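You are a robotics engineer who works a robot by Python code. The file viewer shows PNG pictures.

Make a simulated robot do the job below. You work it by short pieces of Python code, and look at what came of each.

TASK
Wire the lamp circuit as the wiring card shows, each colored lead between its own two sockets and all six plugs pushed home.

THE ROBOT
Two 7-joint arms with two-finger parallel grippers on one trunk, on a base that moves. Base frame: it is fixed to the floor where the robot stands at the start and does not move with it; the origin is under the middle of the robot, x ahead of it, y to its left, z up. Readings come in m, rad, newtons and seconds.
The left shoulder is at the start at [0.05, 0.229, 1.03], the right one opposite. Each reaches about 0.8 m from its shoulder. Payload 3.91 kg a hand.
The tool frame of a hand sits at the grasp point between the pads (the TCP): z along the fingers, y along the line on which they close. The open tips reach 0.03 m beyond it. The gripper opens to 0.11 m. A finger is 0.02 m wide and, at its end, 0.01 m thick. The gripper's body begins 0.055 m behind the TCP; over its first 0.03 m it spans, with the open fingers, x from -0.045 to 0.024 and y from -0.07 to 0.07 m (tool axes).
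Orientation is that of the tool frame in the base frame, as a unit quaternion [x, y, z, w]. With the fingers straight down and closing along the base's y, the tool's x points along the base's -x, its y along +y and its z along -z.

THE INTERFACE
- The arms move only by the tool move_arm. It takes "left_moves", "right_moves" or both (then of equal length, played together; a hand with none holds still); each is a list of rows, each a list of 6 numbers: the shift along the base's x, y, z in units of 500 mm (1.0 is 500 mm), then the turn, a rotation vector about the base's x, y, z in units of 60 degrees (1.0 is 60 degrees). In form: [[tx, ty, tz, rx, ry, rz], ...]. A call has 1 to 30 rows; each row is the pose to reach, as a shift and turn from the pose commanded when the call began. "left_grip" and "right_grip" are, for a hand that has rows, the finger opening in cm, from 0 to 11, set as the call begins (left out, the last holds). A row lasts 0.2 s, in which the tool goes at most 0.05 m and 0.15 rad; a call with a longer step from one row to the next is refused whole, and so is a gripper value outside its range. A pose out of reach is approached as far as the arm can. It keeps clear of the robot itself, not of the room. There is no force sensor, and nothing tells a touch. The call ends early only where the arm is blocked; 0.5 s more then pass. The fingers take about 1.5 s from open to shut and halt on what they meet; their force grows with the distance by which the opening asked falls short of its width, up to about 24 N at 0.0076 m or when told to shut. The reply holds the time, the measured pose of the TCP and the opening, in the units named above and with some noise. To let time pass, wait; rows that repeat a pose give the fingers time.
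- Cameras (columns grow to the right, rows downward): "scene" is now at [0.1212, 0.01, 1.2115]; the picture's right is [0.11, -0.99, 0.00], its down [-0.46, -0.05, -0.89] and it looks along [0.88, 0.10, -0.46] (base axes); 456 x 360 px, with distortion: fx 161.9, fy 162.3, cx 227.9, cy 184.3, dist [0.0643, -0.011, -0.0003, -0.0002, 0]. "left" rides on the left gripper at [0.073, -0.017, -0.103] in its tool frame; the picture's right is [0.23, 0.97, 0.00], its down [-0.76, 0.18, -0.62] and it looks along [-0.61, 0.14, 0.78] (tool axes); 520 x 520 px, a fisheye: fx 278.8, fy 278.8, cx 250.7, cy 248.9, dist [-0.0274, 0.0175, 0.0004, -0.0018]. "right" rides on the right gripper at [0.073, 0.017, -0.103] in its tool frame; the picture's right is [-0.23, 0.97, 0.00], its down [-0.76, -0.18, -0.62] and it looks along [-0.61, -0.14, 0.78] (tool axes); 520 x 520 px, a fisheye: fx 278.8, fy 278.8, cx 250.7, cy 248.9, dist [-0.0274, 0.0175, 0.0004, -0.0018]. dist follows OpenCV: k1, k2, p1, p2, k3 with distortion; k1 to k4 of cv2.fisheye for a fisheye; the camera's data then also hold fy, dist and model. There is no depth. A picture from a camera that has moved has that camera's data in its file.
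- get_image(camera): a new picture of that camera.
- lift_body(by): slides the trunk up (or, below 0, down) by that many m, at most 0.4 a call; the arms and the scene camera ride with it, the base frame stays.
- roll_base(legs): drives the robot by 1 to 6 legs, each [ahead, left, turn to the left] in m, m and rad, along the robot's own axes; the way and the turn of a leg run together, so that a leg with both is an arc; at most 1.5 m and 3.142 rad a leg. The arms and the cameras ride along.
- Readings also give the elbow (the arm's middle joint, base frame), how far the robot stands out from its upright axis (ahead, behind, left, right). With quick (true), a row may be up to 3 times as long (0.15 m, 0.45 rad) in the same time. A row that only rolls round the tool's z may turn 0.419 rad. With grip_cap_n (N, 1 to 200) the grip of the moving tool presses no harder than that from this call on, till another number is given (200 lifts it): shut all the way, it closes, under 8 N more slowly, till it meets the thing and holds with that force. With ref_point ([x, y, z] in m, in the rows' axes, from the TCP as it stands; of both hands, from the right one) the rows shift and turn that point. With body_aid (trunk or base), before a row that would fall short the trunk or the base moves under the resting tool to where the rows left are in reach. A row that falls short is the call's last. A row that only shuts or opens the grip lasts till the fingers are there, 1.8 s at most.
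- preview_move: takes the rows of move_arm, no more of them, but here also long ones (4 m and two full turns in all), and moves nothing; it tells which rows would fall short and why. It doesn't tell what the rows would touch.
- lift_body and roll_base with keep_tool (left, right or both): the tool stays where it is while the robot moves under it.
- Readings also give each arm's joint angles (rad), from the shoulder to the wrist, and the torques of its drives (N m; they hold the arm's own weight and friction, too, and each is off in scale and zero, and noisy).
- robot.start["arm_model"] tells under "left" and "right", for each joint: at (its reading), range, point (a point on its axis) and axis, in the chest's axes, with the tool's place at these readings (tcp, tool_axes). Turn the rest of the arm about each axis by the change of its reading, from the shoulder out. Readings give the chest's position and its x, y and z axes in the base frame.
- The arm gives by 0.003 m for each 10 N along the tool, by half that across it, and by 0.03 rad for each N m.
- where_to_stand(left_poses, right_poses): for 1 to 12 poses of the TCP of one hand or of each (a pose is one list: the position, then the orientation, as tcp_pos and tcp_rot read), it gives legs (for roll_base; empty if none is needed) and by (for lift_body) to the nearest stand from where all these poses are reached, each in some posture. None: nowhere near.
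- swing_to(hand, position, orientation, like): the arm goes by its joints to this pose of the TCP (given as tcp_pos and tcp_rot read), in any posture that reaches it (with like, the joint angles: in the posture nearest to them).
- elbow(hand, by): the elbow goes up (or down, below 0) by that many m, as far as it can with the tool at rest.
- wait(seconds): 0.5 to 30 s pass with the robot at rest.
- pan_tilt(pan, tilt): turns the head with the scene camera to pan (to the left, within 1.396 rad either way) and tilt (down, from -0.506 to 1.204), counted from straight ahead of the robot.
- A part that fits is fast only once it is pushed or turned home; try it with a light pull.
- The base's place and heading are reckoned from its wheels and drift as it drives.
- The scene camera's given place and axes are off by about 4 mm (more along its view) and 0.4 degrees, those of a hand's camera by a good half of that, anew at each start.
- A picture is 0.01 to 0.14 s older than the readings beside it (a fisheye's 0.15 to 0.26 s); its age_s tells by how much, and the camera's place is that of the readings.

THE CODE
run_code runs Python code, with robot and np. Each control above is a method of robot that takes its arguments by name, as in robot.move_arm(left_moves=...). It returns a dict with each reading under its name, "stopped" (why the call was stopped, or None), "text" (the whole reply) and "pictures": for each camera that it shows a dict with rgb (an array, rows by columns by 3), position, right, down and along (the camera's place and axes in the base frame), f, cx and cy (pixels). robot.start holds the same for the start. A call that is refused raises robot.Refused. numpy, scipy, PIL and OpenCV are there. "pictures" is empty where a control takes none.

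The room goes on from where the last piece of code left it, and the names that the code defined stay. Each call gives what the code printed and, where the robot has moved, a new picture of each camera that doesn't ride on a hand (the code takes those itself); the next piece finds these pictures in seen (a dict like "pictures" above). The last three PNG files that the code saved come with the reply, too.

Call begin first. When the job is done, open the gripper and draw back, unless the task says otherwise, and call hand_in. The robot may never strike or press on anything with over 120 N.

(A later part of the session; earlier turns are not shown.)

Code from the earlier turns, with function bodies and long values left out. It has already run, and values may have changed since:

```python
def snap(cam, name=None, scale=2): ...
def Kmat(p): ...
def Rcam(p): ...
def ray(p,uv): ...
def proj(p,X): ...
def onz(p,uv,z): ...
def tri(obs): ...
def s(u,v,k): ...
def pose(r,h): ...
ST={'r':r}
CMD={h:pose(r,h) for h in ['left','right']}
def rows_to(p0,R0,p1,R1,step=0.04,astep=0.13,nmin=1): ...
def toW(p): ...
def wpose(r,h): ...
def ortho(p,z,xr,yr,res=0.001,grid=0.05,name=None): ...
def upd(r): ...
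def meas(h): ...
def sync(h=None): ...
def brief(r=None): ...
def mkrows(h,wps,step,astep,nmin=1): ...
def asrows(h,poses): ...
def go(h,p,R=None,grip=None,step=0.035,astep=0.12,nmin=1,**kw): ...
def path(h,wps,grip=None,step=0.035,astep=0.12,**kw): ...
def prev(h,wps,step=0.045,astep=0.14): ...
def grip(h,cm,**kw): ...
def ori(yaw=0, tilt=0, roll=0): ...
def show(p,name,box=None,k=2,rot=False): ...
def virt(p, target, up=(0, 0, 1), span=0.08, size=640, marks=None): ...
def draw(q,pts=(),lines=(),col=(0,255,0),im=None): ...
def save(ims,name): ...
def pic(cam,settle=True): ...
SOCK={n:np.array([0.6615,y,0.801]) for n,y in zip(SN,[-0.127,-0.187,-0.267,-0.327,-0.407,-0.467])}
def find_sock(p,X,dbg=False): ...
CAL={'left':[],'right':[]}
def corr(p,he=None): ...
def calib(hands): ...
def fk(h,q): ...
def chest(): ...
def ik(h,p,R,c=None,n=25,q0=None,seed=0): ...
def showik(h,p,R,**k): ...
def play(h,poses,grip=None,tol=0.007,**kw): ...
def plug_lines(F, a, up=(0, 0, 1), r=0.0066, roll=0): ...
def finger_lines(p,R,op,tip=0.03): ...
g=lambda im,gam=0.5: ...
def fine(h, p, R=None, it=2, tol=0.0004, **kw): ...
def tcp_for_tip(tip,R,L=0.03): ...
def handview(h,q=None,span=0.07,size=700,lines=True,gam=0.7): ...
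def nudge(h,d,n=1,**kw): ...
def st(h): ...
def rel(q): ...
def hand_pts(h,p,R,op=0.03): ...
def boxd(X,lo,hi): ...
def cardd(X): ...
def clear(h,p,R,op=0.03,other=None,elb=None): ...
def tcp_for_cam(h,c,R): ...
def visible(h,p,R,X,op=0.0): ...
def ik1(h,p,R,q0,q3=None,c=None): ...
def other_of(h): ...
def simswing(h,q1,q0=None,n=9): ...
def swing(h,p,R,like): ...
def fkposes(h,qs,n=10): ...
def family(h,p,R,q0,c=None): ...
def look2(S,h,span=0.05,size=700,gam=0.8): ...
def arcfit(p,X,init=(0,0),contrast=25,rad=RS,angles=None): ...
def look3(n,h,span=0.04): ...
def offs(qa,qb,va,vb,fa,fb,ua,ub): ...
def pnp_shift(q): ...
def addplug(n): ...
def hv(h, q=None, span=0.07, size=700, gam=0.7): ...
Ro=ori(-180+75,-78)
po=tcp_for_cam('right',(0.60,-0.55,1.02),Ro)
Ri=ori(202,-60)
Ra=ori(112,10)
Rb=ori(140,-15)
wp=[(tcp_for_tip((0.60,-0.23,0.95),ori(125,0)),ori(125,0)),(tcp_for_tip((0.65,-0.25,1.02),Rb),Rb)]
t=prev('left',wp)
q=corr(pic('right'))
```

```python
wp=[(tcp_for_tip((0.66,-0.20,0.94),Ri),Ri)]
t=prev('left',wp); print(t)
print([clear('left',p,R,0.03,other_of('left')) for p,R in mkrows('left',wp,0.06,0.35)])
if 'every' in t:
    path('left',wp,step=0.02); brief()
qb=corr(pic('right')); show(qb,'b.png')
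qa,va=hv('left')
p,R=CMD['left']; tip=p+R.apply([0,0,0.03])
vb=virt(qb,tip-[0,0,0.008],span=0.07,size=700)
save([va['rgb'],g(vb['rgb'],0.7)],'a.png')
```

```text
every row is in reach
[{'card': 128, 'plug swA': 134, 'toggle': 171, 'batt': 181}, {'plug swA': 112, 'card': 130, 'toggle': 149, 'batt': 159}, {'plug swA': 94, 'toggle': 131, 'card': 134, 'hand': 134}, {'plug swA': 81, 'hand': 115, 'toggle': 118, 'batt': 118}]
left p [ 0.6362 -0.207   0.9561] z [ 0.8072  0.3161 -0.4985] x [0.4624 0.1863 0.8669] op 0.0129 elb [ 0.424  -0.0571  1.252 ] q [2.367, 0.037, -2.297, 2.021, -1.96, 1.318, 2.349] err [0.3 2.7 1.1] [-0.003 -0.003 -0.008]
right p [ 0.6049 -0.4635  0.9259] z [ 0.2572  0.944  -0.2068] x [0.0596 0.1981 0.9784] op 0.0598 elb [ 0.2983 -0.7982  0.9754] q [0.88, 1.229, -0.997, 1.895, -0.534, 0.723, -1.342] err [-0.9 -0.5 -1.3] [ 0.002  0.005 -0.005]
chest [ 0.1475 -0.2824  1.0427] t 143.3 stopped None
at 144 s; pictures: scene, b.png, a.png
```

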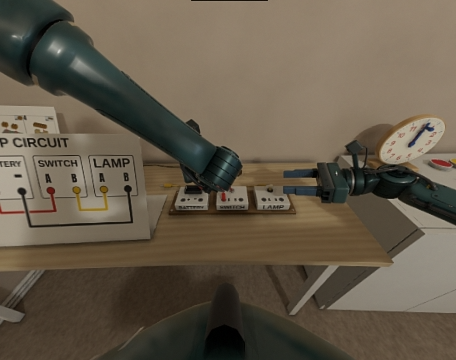

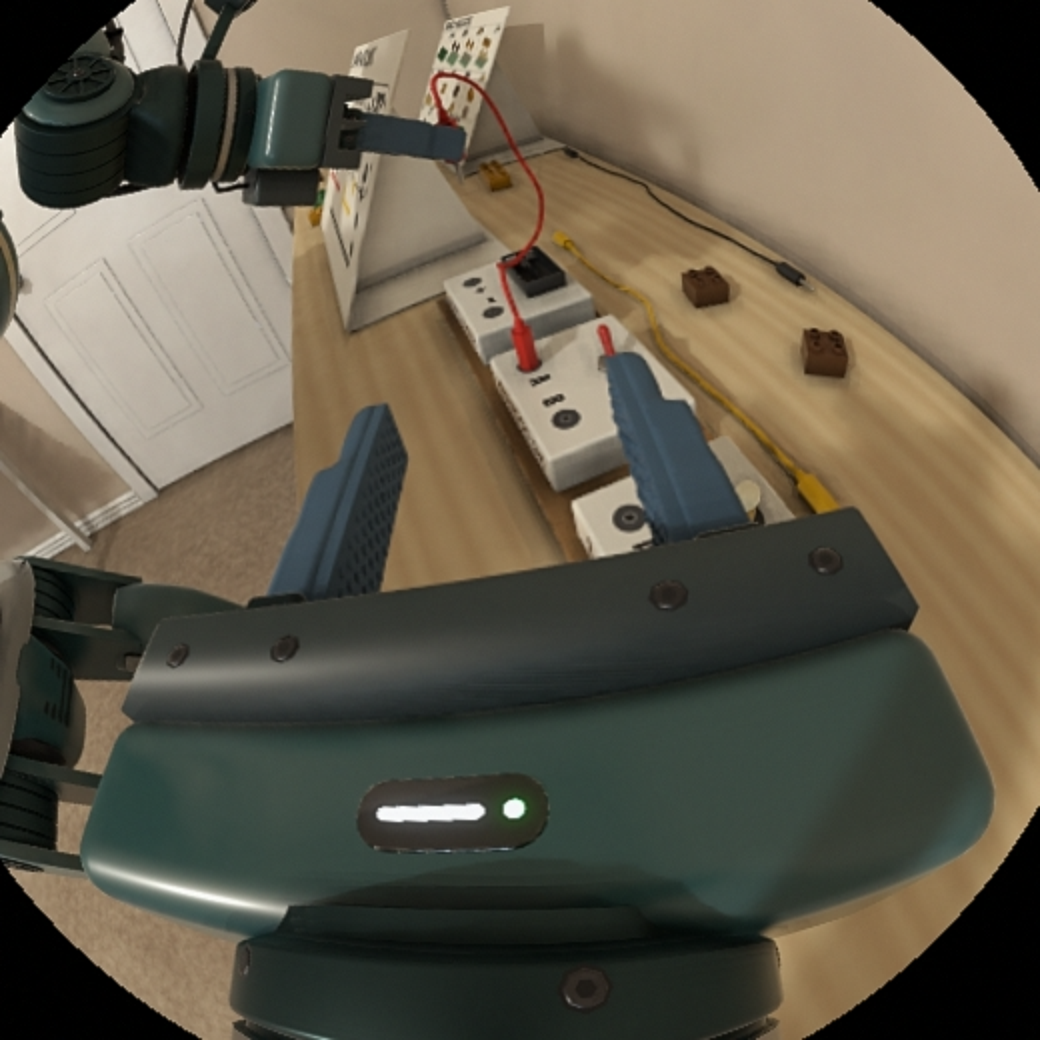

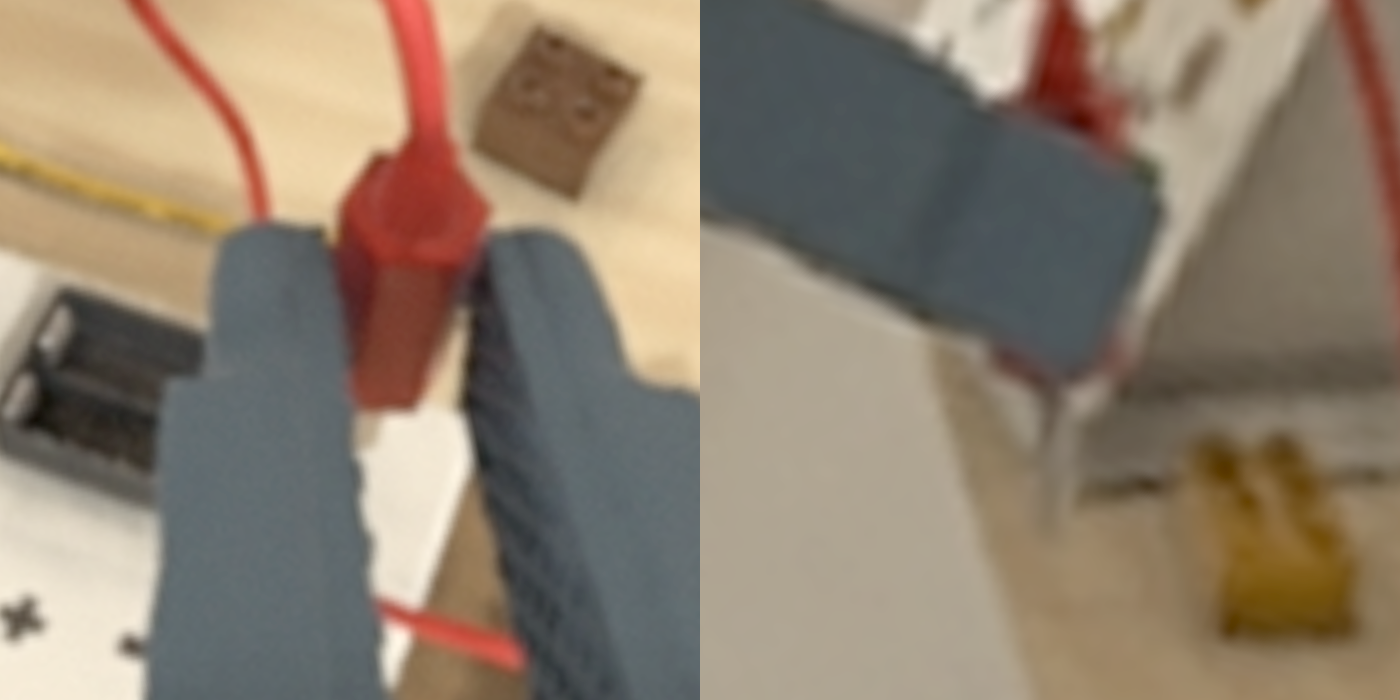

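```python
wp=[(tcp_for_tip(SOCK['bat+']+[0,-0.015,0.10],Ri),Ri),(tcp_for_tip(SOCK['bat+']+[0,0,0.043],Ri),Ri)]
t=prev('left',wp); print(t)
print([clear('left',p,R,0.014,other_of('left')) for p,R in mkrows('left',wp,0.04,0.35)])
if 'every' in t:
    path('left',wp,step=0.015)
Ro=ori(-180+80,-88); po=tcp_for_cam('right',(0.61,-0.46,0.955),Ro)
t=prev('right',[(po,Ro)]); print(t,po,clear('right',po,Ro,0.06,other_of('right')))
if 'every' in t: go('right',po,Ro,grip=6,step=0.02)
brief()
qa,qb,va,vb,fa,fb=look3('bat+','left',0.06)
show(qb,'b.png')
```

```text
every row is in reach
[{'plug swA': 88, 'batt': 97, 'card': 104, 'mods': 111}, {'card': 77, 'plug swA': 79, 'batt': 80, 'mods': 92}, {'batt': 54, 'mods': 64, 'plug swA': 65, 'card': 69}, {'batt': 32, 'mods': 35, 'card': 53, 'plug swA': 59}]
every row is in reach [ 0.6107 -0.3582  0.8784] {'bulb': 22, 'mods': 31, 'board': 62, 'plug swA': 62}
left p [ 0.6349 -0.1357  0.8599] z [ 0.8049  0.3217 -0.4987] x [0.462  0.1879 0.8668] op 0.0129 elb [0.4767 0.0362 1.1473] q [1.984, 0.33, -2.314, 2.136, -2.417, 1.534, 2.384] err [ 1.9 -0.1 -0.8] [-0.002 -0.002 -0.002]
right p [ 0.6102 -0.3576  0.8806] z [ 0.1778  0.9835 -0.034 ] x [0.0067 0.0334 0.9994] op 0.0598 elb [ 0.3489 -0.7433  0.8944] q [0.752, 0.892, -1.0, 1.806, -0.553, 0.62, -1.518] err [-0.5  0.6  2.2] [ 0.001  0.001 -0.004]
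chest [ 0.1474 -0.2812  1.041 ] t 148.5 stopped None
sock [-0.7293 -0.6949  0.    ] 37 [351.3629 383.8287]
at 149 s; pictures: scene, a.png, b.png
```

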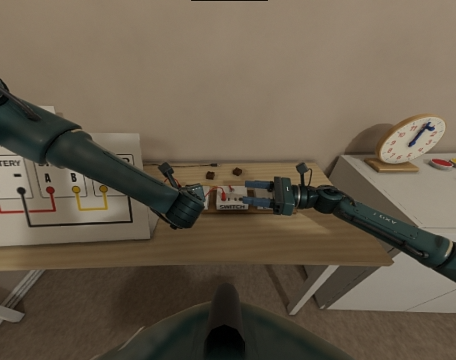

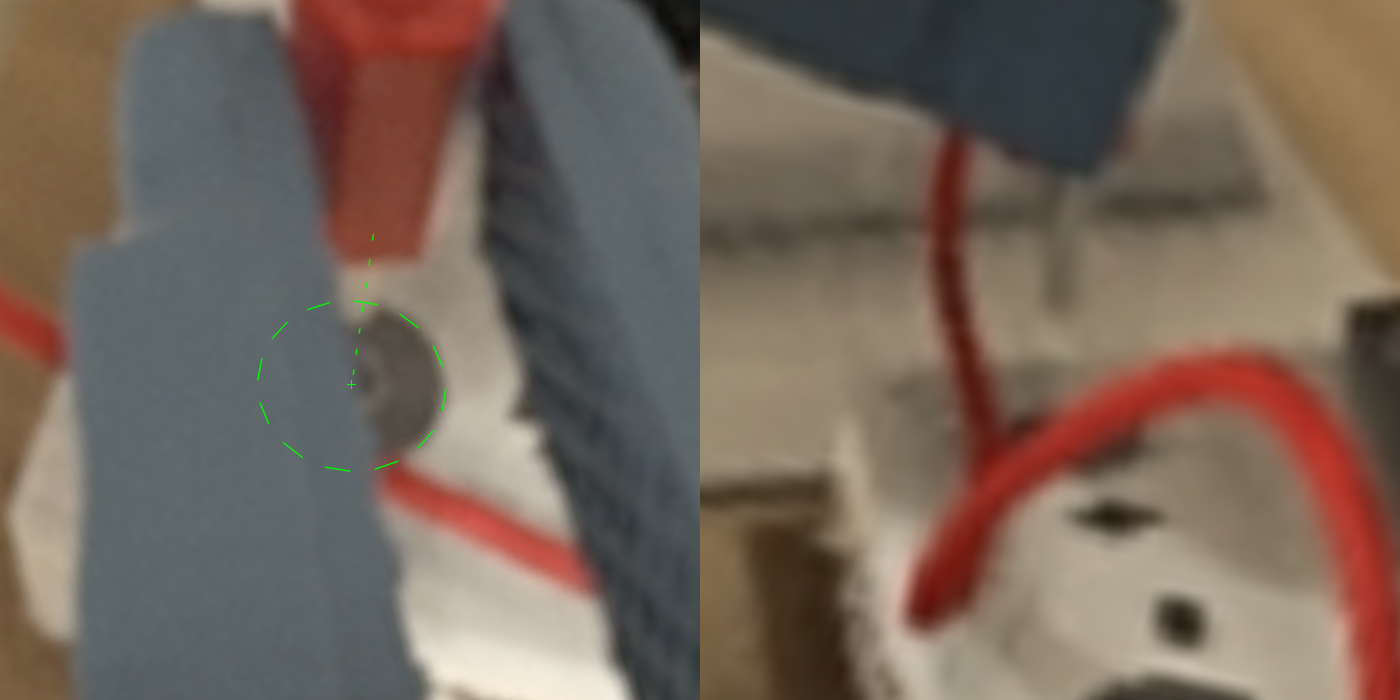

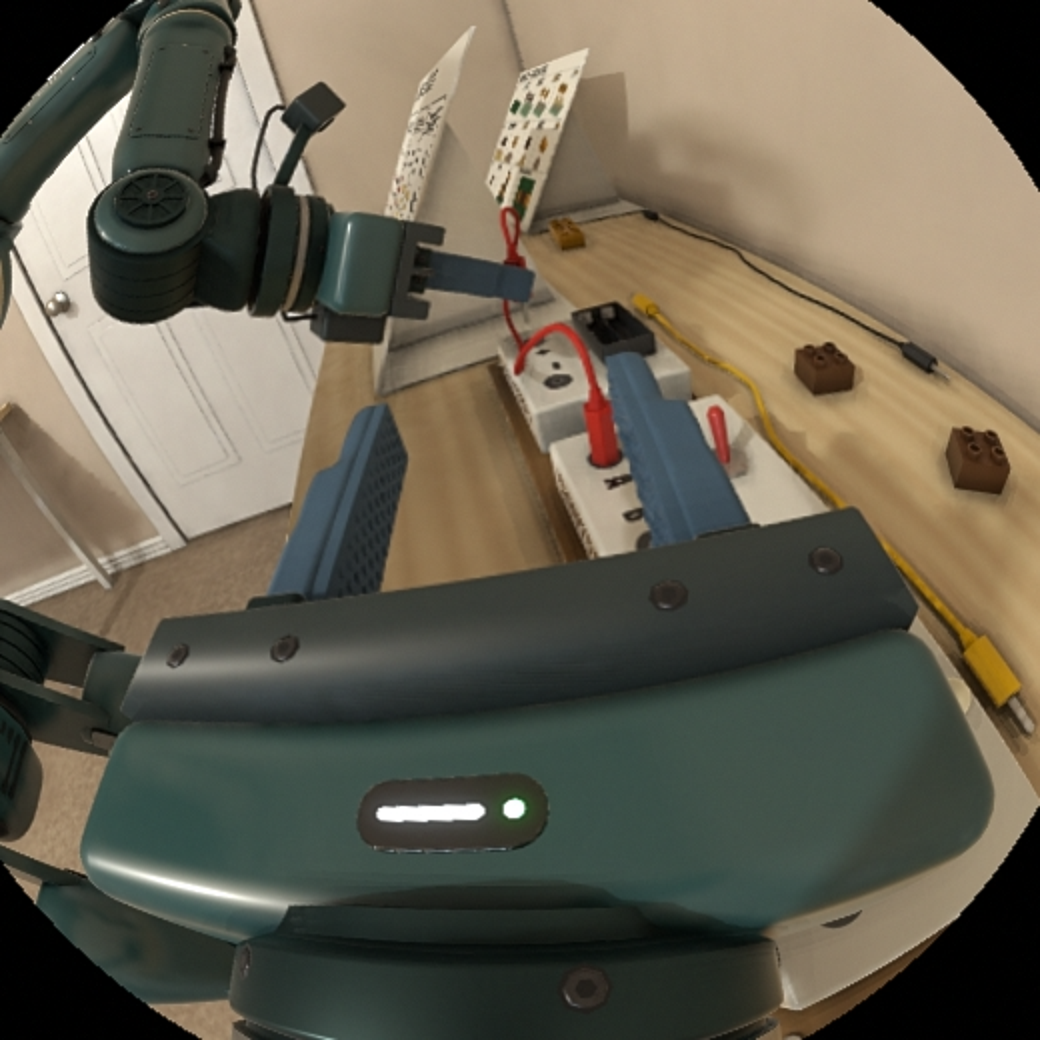

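```python
def axes(h):
    z=CMD[h][1].apply([0,0,1]); hd=np.array([z[0],z[1],0]); hd/=np.linalg.norm(hd); return hd,np.array([-hd[1],hd[0],0])
hd,lf=axes('left')
nudge('left',-0.0005*lf+[0,0,-0.010],4); st('left')
qa,qb,va,vb,fa,fb=look3('bat+','left',0.045)
```

```text
left meas [ 632.8 -135.4  849.2] err [-0.3  0.6 -1.5] [-0.003 -0.002 -0.001] op 0.0129 tq [11.93, -0.26, 4.58, -1.48, -0.5, 0.84, -0.34]
sock [ 0.4651 -0.6924  0.    ] 30 [356.8693 381.3406]
at 151 s; pictures: scene, a.png
```

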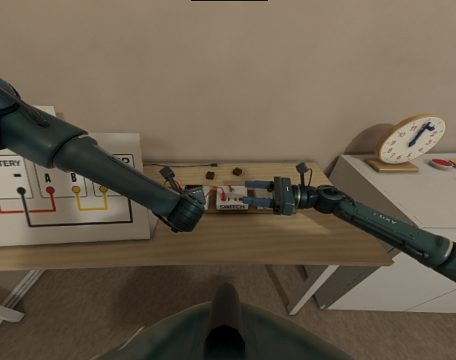

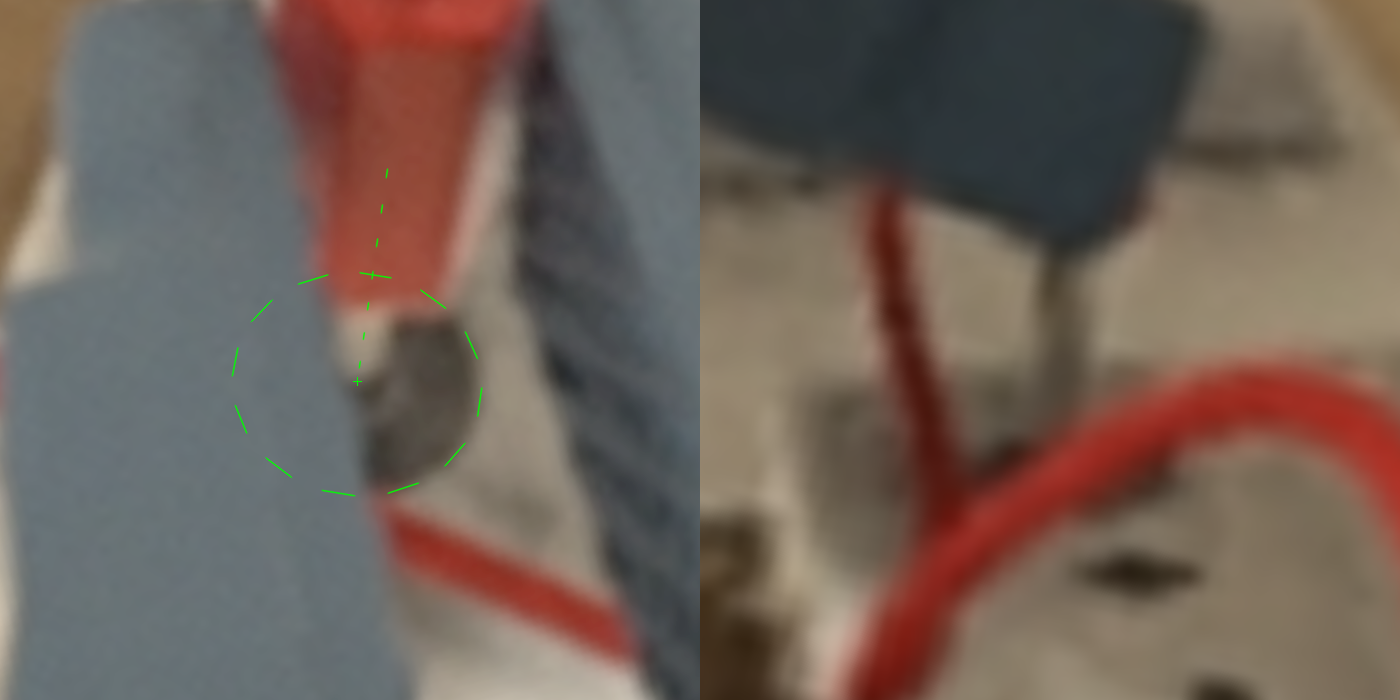

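```python
nudge('right',(0,0.015,0.03),3)
qa,qb,va,vb,fa,fb=look3('bat+','left',0.04)
```

```text
sock [ 0.6635 -0.6079  0.    ] 31 [357.4125 382.0161]
sock [-0.3224 -0.5782  0.    ] 71 [346.1717 467.8198]
at 152 s; pictures: scene, a.png
```

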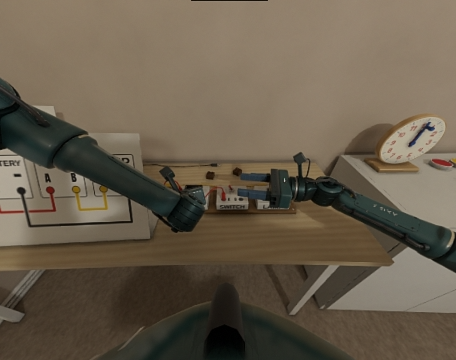

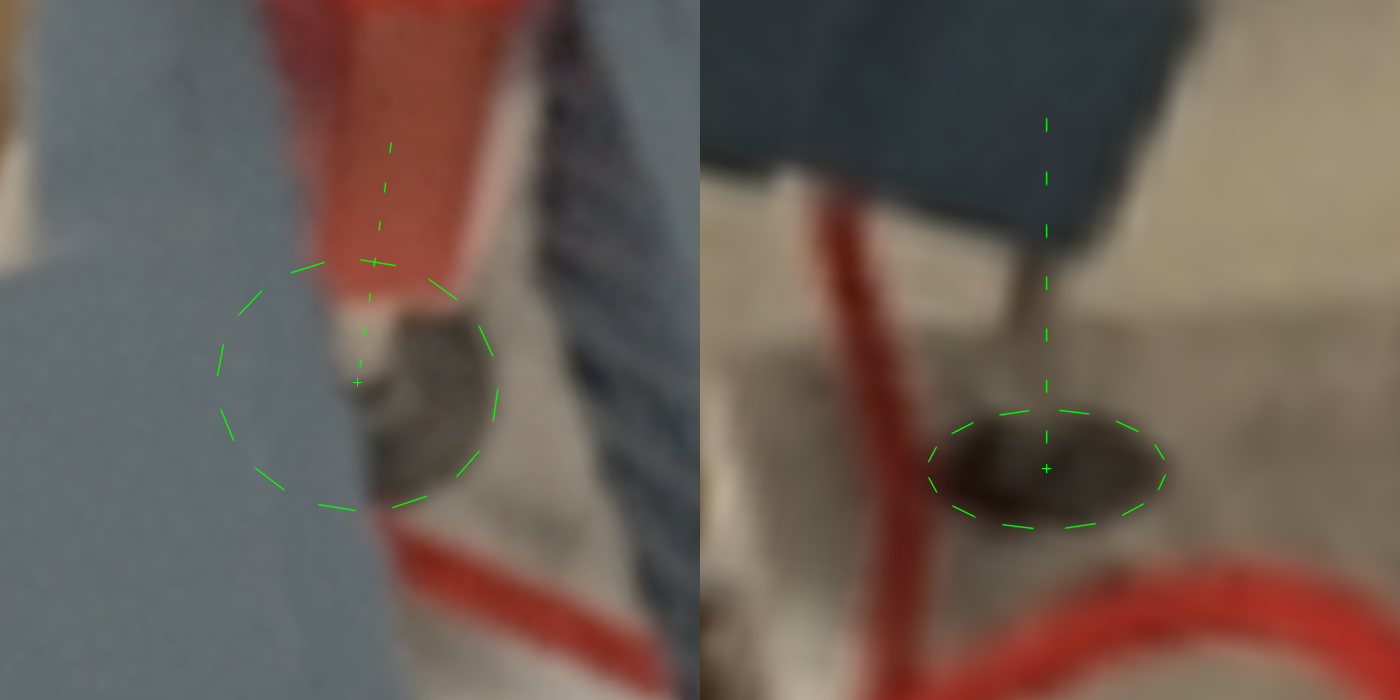

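```python
nudge('left',0.0009*hd-0.0002*lf+[0,0,-0.0025],2); st('left')
qa,qb,va,vb,fa,fb=look3('bat+','left',0.04)
```

```text
left meas [ 633.7 -134.7  847.2] err [-0.4  1.1 -1. ] [-0.003 -0.002 -0.001] op 0.0129 tq [11.77, -0.28, 4.1, -1.48, -0.69, 0.76, -0.33]
sock [ 1.3577 -0.0101  0.    ] 32 [350.701 368.996]
sock [-0.1342 -0.3148  0.    ] 82 [348.2788 465.7545]
at 153 s; pictures: scene, a.png
```

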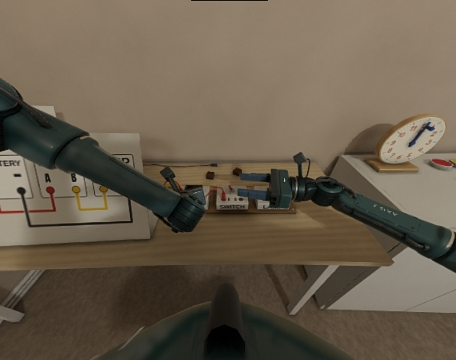

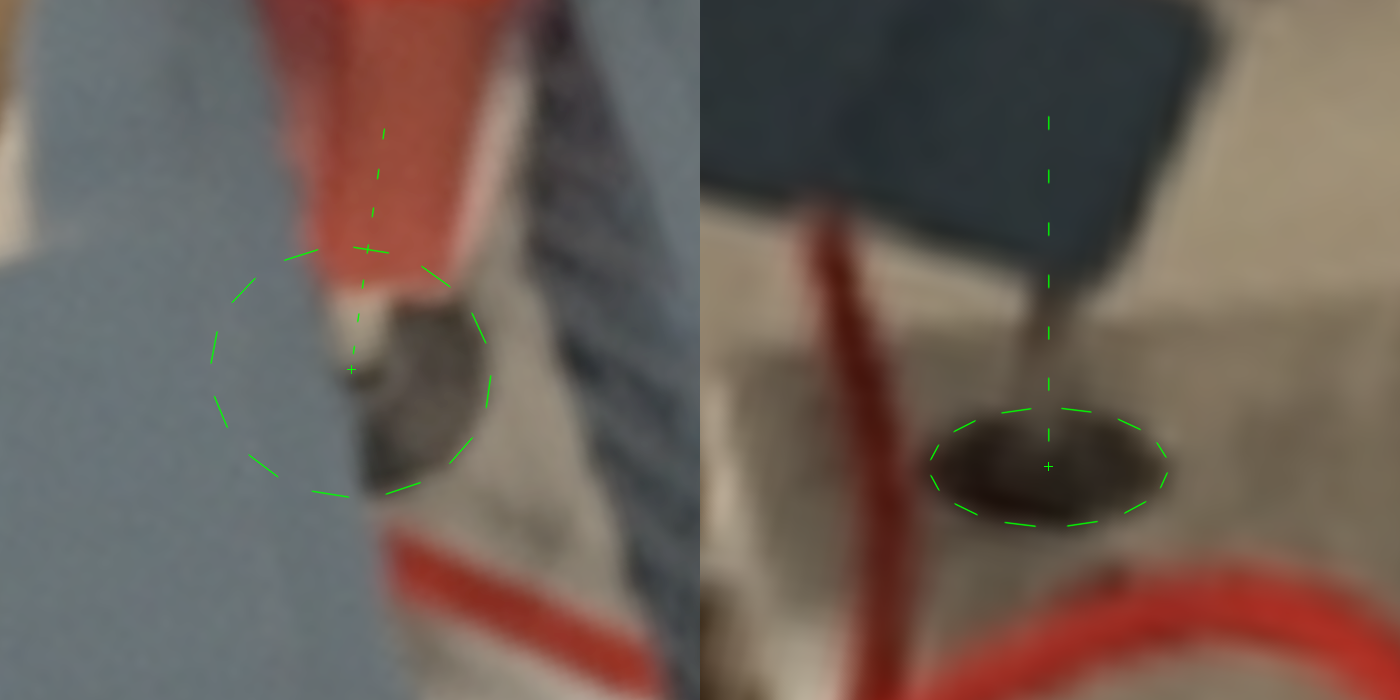

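```python
def force(h,tq0):
    # rough vertical force on the tool from the change of the torques
    q=np.array(ST['r'][h+'_joint angles']); c,Rc=chest(); J=[]
    p0,R0,_=fk(h,q); t0=p0+R0@[0,0,0.03]
    for i in range(7):
        qq=q.copy(); qq[i]+=1e-4; p,R,_=fk(h,qq); J.append(Rc@(p+R@[0,0,0.03]-t0)/1e-4)
    J=np.array(J); d=np.array(ST['r'][h+'_joint torques'])-tq0; w=np.array([0.4,0.4,0.4,0.5,1,1,1])
    return -np.linalg.lstsq(J*w[:,None],d*w,rcond=None)[0]
def push(h,n,dz=0.002,fmax=20):
    for i in range(n):
        nudge(h,[0,0,-dz],2,tol=0.03); p,R=meas(h); F=force(h,TQ0)
        print('cmd z %.1f meas %.1f'%(CMD[h][0][2]*1000,p[2]*1000),'F',F.round(1),'op',ST['r'][h+'_opening'],ST['r']['stopped'])
        if F[2]>fmax: print('force limit'); break
TQ0=np.array(ST['r']['left_joint torques'])
push('left',4,fmax=8)
qa,qb,va,vb,fa,fb=look3('bat+','left',0.05)
```

```text
cmd z 846.2 meas 845.9 F [-0.5  0.4  0.4] op 0.0129 None
cmd z 844.2 meas 845.6 F [-2.  -1.2  2.7] op 0.0129 None
cmd z 842.2 meas 843.3 F [-3.4 -0.9  2. ] op 0.0129 None
cmd z 840.2 meas 840.1 F [-1.5 -0.5  2. ] op 0.0129 None
sock [ 0.5233 -1.6303  0.    ] 24 [368.7198 382.5119]
sock [-0.2418 -0.5364  0.    ] 83 [347.686 443.846]
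at 156 s; pictures: scene, a.png
```

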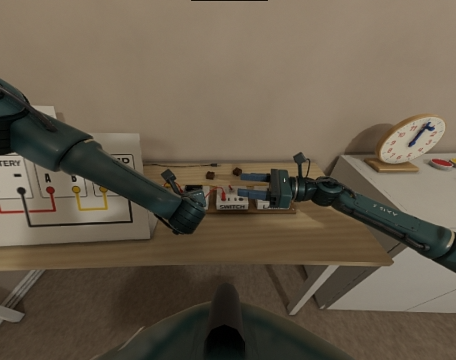

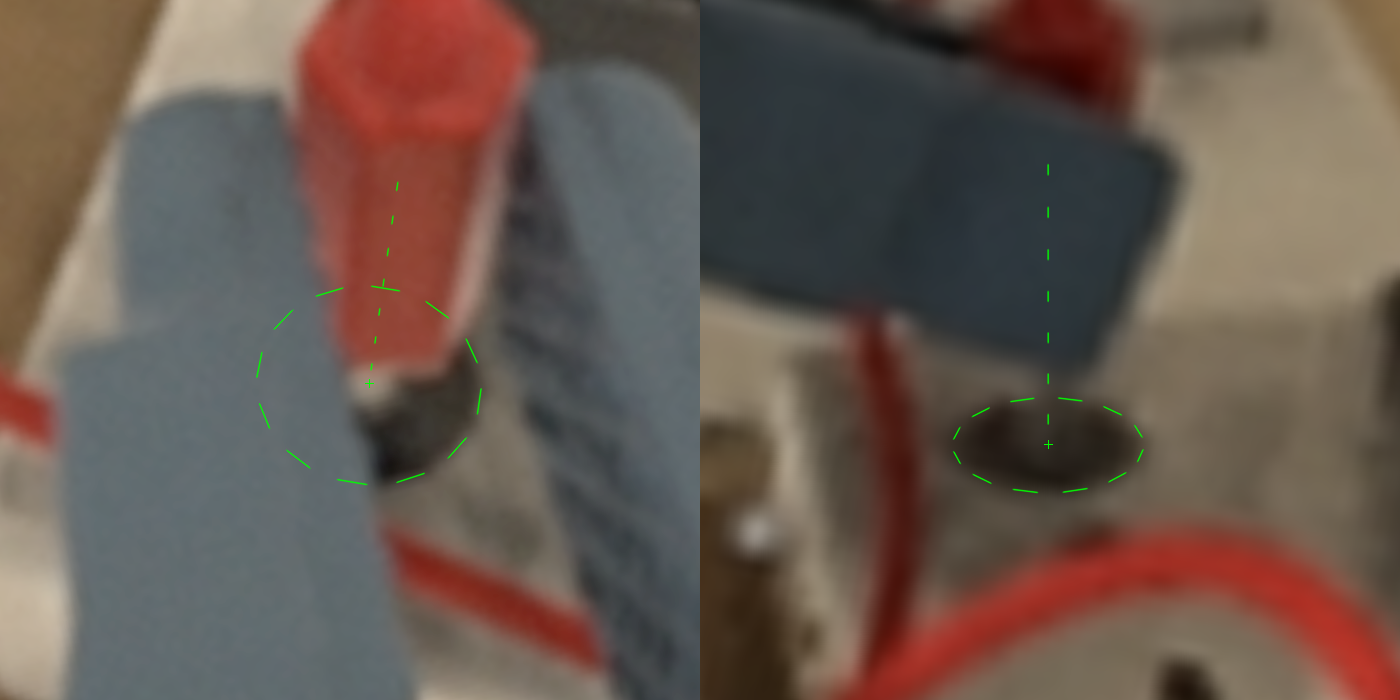

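```python
push('left',10,fmax=19)
qa,qb,va,vb,fa,fb=look3('bat+','left',0.05)
```

```text
cmd z 838.2 meas 839.0 F [-0.3  0.2  3.3] op 0.0129 None
cmd z 836.2 meas 837.9 F [-3.1  0.5  3.2] op 0.0129 None
cmd z 834.2 meas 834.1 F [-0.4 -0.8  2.9] op 0.0129 None
cmd z 832.2 meas 833.9 F [-1.   0.1  4.9] op 0.0129 None
cmd z 830.2 meas 833.0 F [-1.8  0.6  6.3] op 0.0129 None
cmd z 828.2 meas 832.1 F [-3.8  0.5  8.7] op 0.0129 None
cmd z 826.2 meas 829.7 F [-3.   0.7  7.5] op 0.0129 None
cmd z 824.2 meas 828.8 F [-7.2  0.3  9. ] op 0.0129 None
cmd z 822.2 meas 828.6 F [-5.1  0.2 12.9] op 0.0129 None
cmd z 820.2 meas 828.5 F [-2.2  0.3 14.1] op 0.0129 None
at 164 s; pictures: scene, a.png
```

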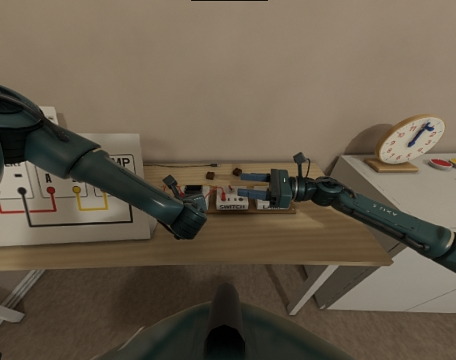

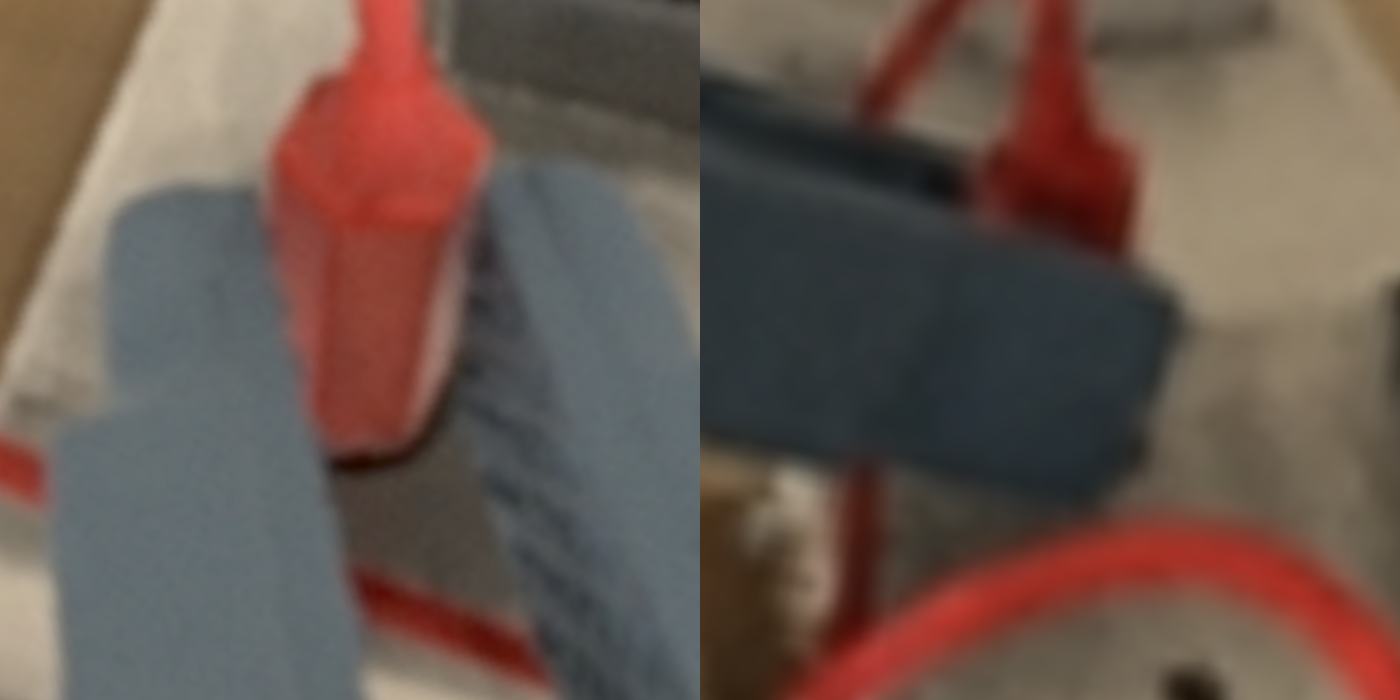

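```python
nudge('left',[0,0,0.008],3,tol=0.03); st('left')
grip('left',2.2); st('left')
nudge('left',[0,0,0.005],2); st('left')
qa,qb,va0,vb0,fa,fb=look3('bat+','left',0.05)
grip('left',0); upd(robot.wait(seconds=0.5)); TQ0=np.array(ST['r']['left_joint torques']); st('left')
push('left',5,fmax=17)
qa,qb,va,vb,fa,fb=look3('bat+','left',0.05)
save([g(va0['rgb'],0.7),vb0['rgb']],'b.png')
```

```text
left meas [ 634.  -136.2  829.1] err [-0.1 -0.4  0.9] [-0.    -0.001 -0.001] op 0.0129 tq [13.55, 0.88, 4.72, -1.12, -0.72, 0.94, -0.44]
left meas [ 633.2 -134.4  828.2] err [-0.9  1.4  0. ] [-0.003  0.    -0.001] op 0.0216 tq [11.98, -0.41, 3.96, -0.81, -0.65, 0.85, -0.37]
left meas [ 633.8 -137.7  833.2] err [-0.3 -1.9  0. ] [-0.005  0.    -0.002] op 0.0216 tq [12.42, -0.3, 4.43, -0.99, -0.45, 0.8, -0.42]
left meas [ 633.8 -137.6  833.1] err [-0.3 -1.7 -0.1] [-0.003  0.    -0.001] op 0.0128 tq [12.38, 0.0, 4.59, -0.98, -0.71, 0.66, -0.37]
cmd z 831.2 meas 833.1 F [-3.2 -1.5  4.5] op 0.0128 None
cmd z 829.2 meas 832.8 F [-2.1 -1.4  8. ] op 0.0128 None
cmd z 827.2 meas 831.9 F [-0.7 -0.5 11. ] op 0.0128 None
cmd z 825.2 meas 831.6 F [ 0.9 -0.3 14.6] op 0.0128 None
cmd z 823.2 meas 831.4 F [-3.4 -0.1 19.2] op 0.0128 None
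force limit
sock [-0.0655 -3.3648  0.    ] 57 [354.7937 459.8979]
at 172 s; pictures: scene, a.png, b.png
```

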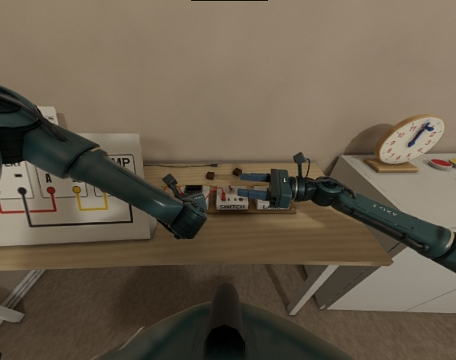

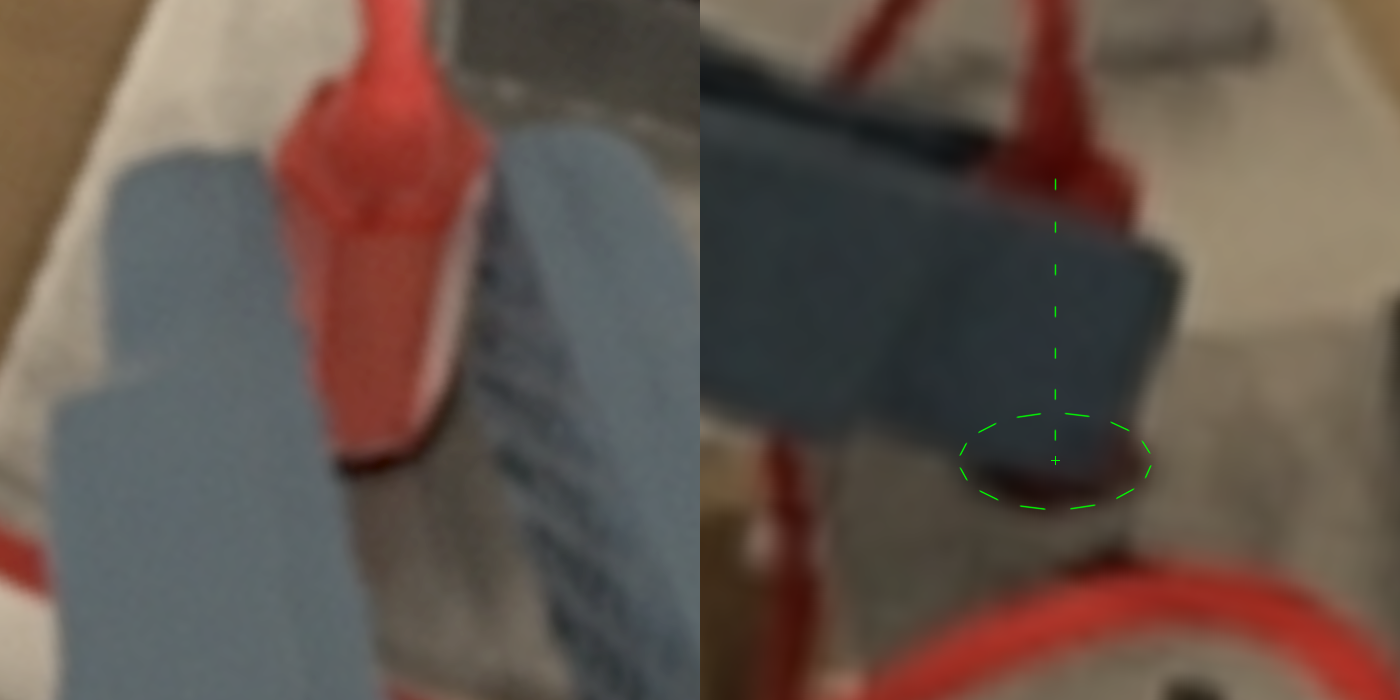

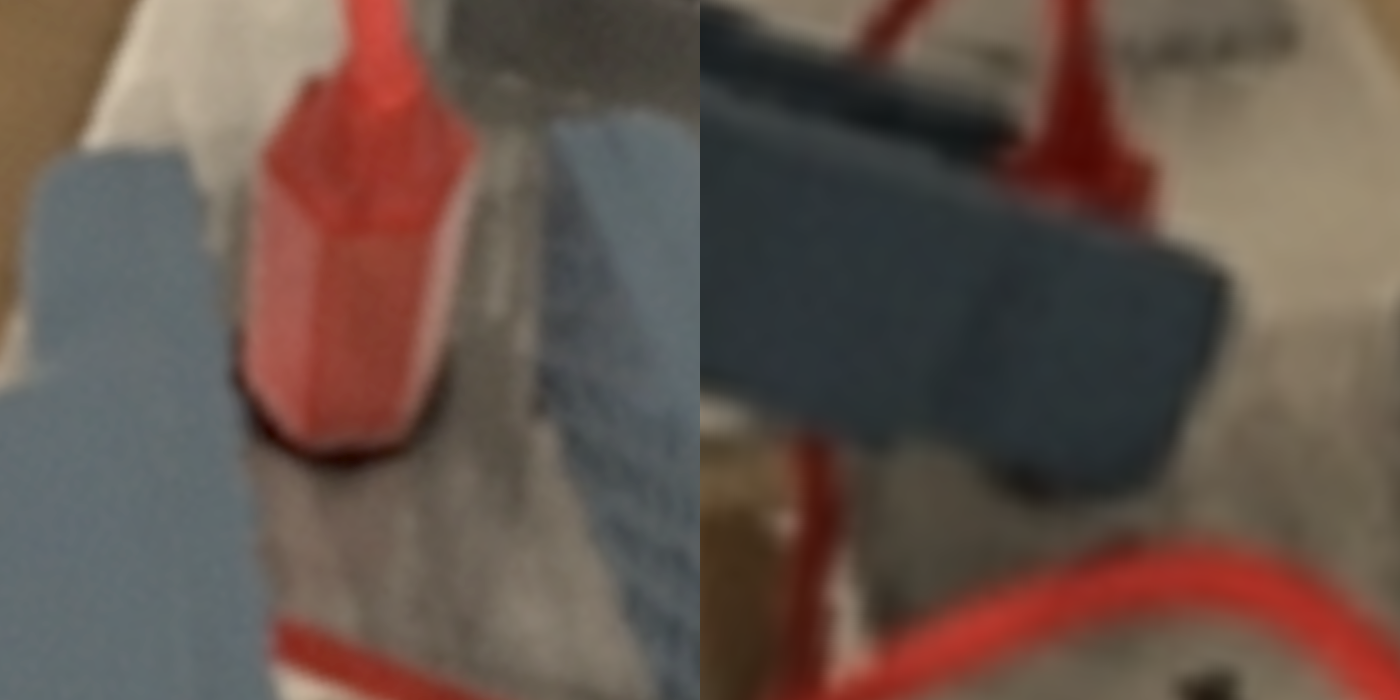

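```python
nudge('left',[0,0,0.009],3,tol=0.03)
grip('left',2.2); st('left')
nudge('left',-0.045*hd+[0,0,0.012],5); st('left')
qa=corr(pic('left')); show(qa,'a.png')
qb=corr(pic('right')); show(qb,'b.png')
addplug('bat+')
```

```text
left meas [ 632.9 -135.4  831.5] err [-1.2  0.5 -0.7] [-0.001 -0.005  0.001] op 0.0217 tq [12.8, 0.39, 4.41, -0.88, -0.54, 0.71, -0.42]
left meas [ 591.7 -152.1  843.8] err [-0.7  0.6 -0.4] [-0.    -0.005 -0.001] op 0.0217 tq [10.99, 0.28, 4.31, -0.98, -0.54, 0.89, -0.34]
at 175 s; pictures: scene, a.png, b.png
```

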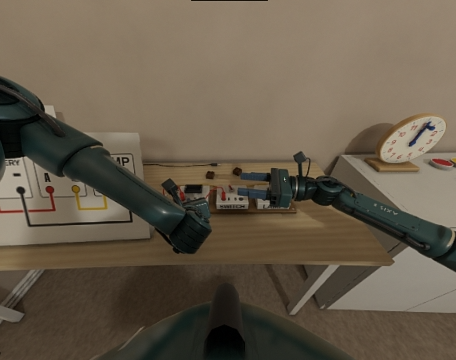

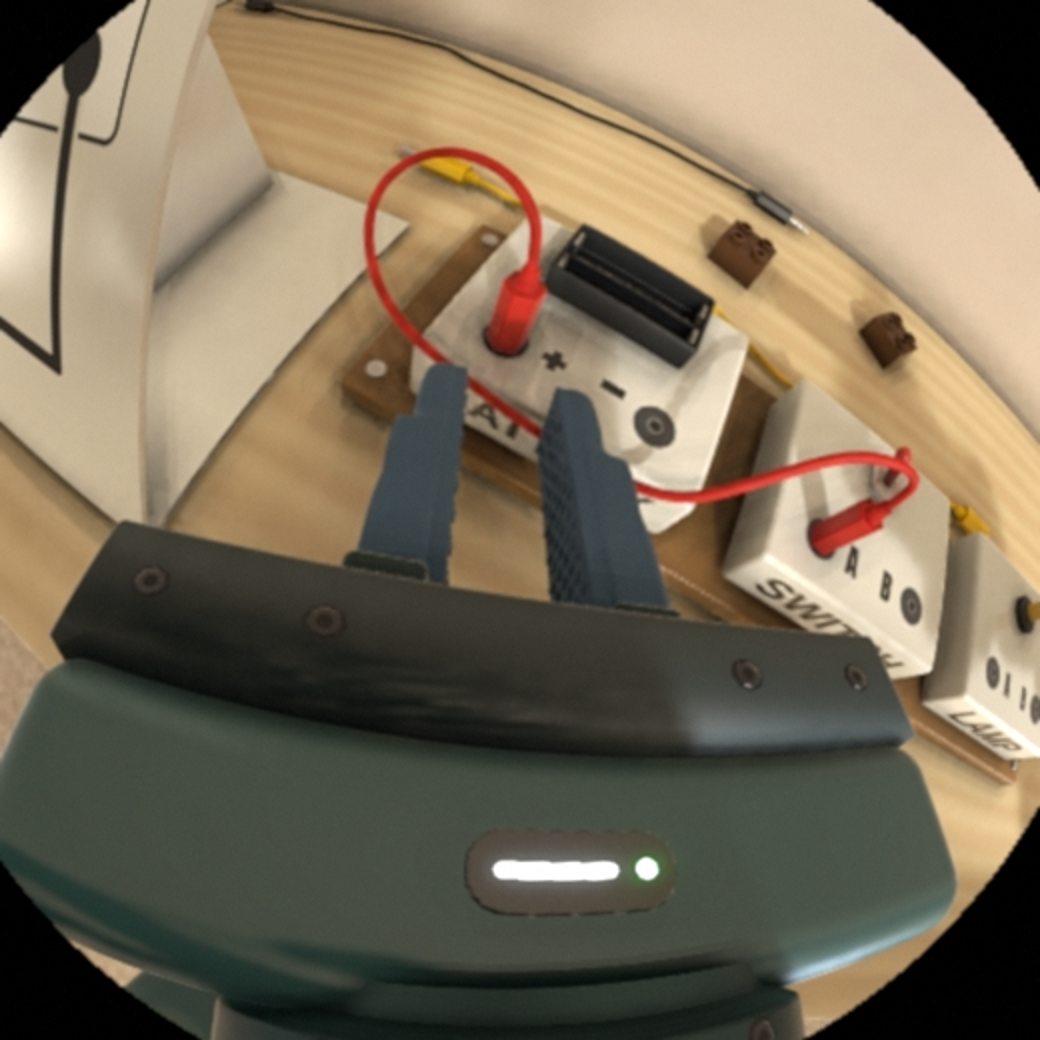

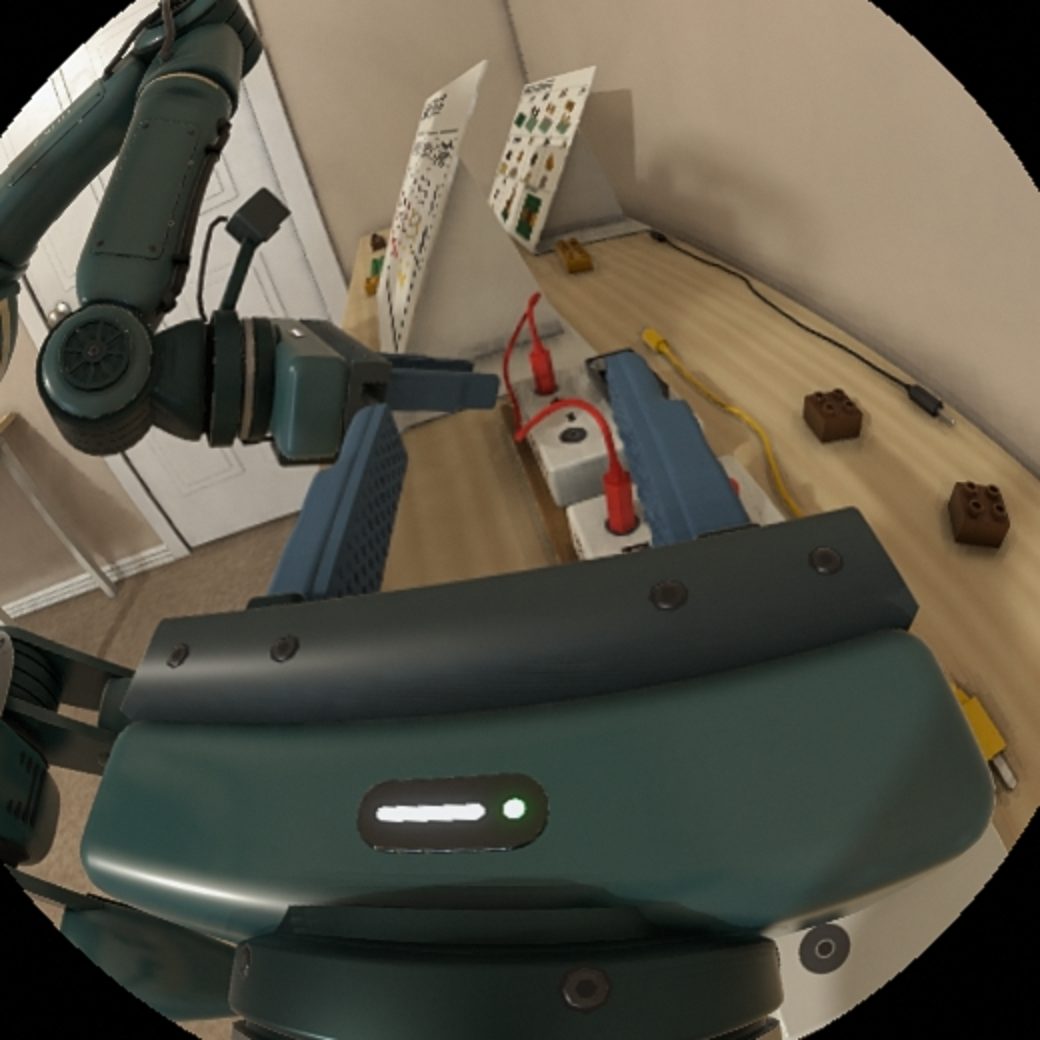

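```python
nudge('left',-0.02*hd+[0,0,0.08],4)
go('right',CMD['right'][0]+np.array([0,-0.08,0.08]),CMD['right'][1])
# gripper width from the right camera
q=corr(CAL['right'][0]); p,R=q['tcp']
def tool_pt(uv2,axis,val):
    uv=(519-((uv2[0]+.5)/2-.5),519-((uv2[1]+.5)/2-.5)); d=R.inv().apply(ray(q,uv)); o=R.inv().apply(q['position']-p); return o+d*(val-o[axis])/d[axis]
for n,uv in dict(railL=(187,531),railR=(895,400),railL2=(123,432),railR2=(918,330)).items(): print(n,tool_pt(uv,0,0.02),tool_pt(uv,2,-0.055))
for n,uv in dict(bodyL=(48,240),bodyR=(958,185)).items(): print(n,tool_pt(uv,0,0.024),tool_pt(uv,0,0.015))
qs=pic('scene'); show(qs,'a.png',k=3)
ql=corr(pic('left',False)); qr=corr(pic('right',False)); show(ql,'b.png'); show(qr,'c.png')
```

```text
railL [ 0.02    0.0578 -0.0545] [ 0.0206  0.0574 -0.055 ]
railR [ 0.02   -0.0602 -0.0594] [ 0.0149 -0.0673 -0.055 ]
railL2 [ 0.02    0.0583 -0.074 ] [-0.0111  0.0813 -0.055 ]
railR2 [ 0.02   -0.0582 -0.0744] [-0.0124 -0.1024 -0.055 ]
bodyL [ 0.024   0.0534 -0.101 ] [ 0.015   0.0597 -0.0999]
bodyR [ 0.024  -0.0502 -0.1007] [ 0.015  -0.0621 -0.0995]
at 178 s; pictures: scene, a.png, b.png, c.png
```

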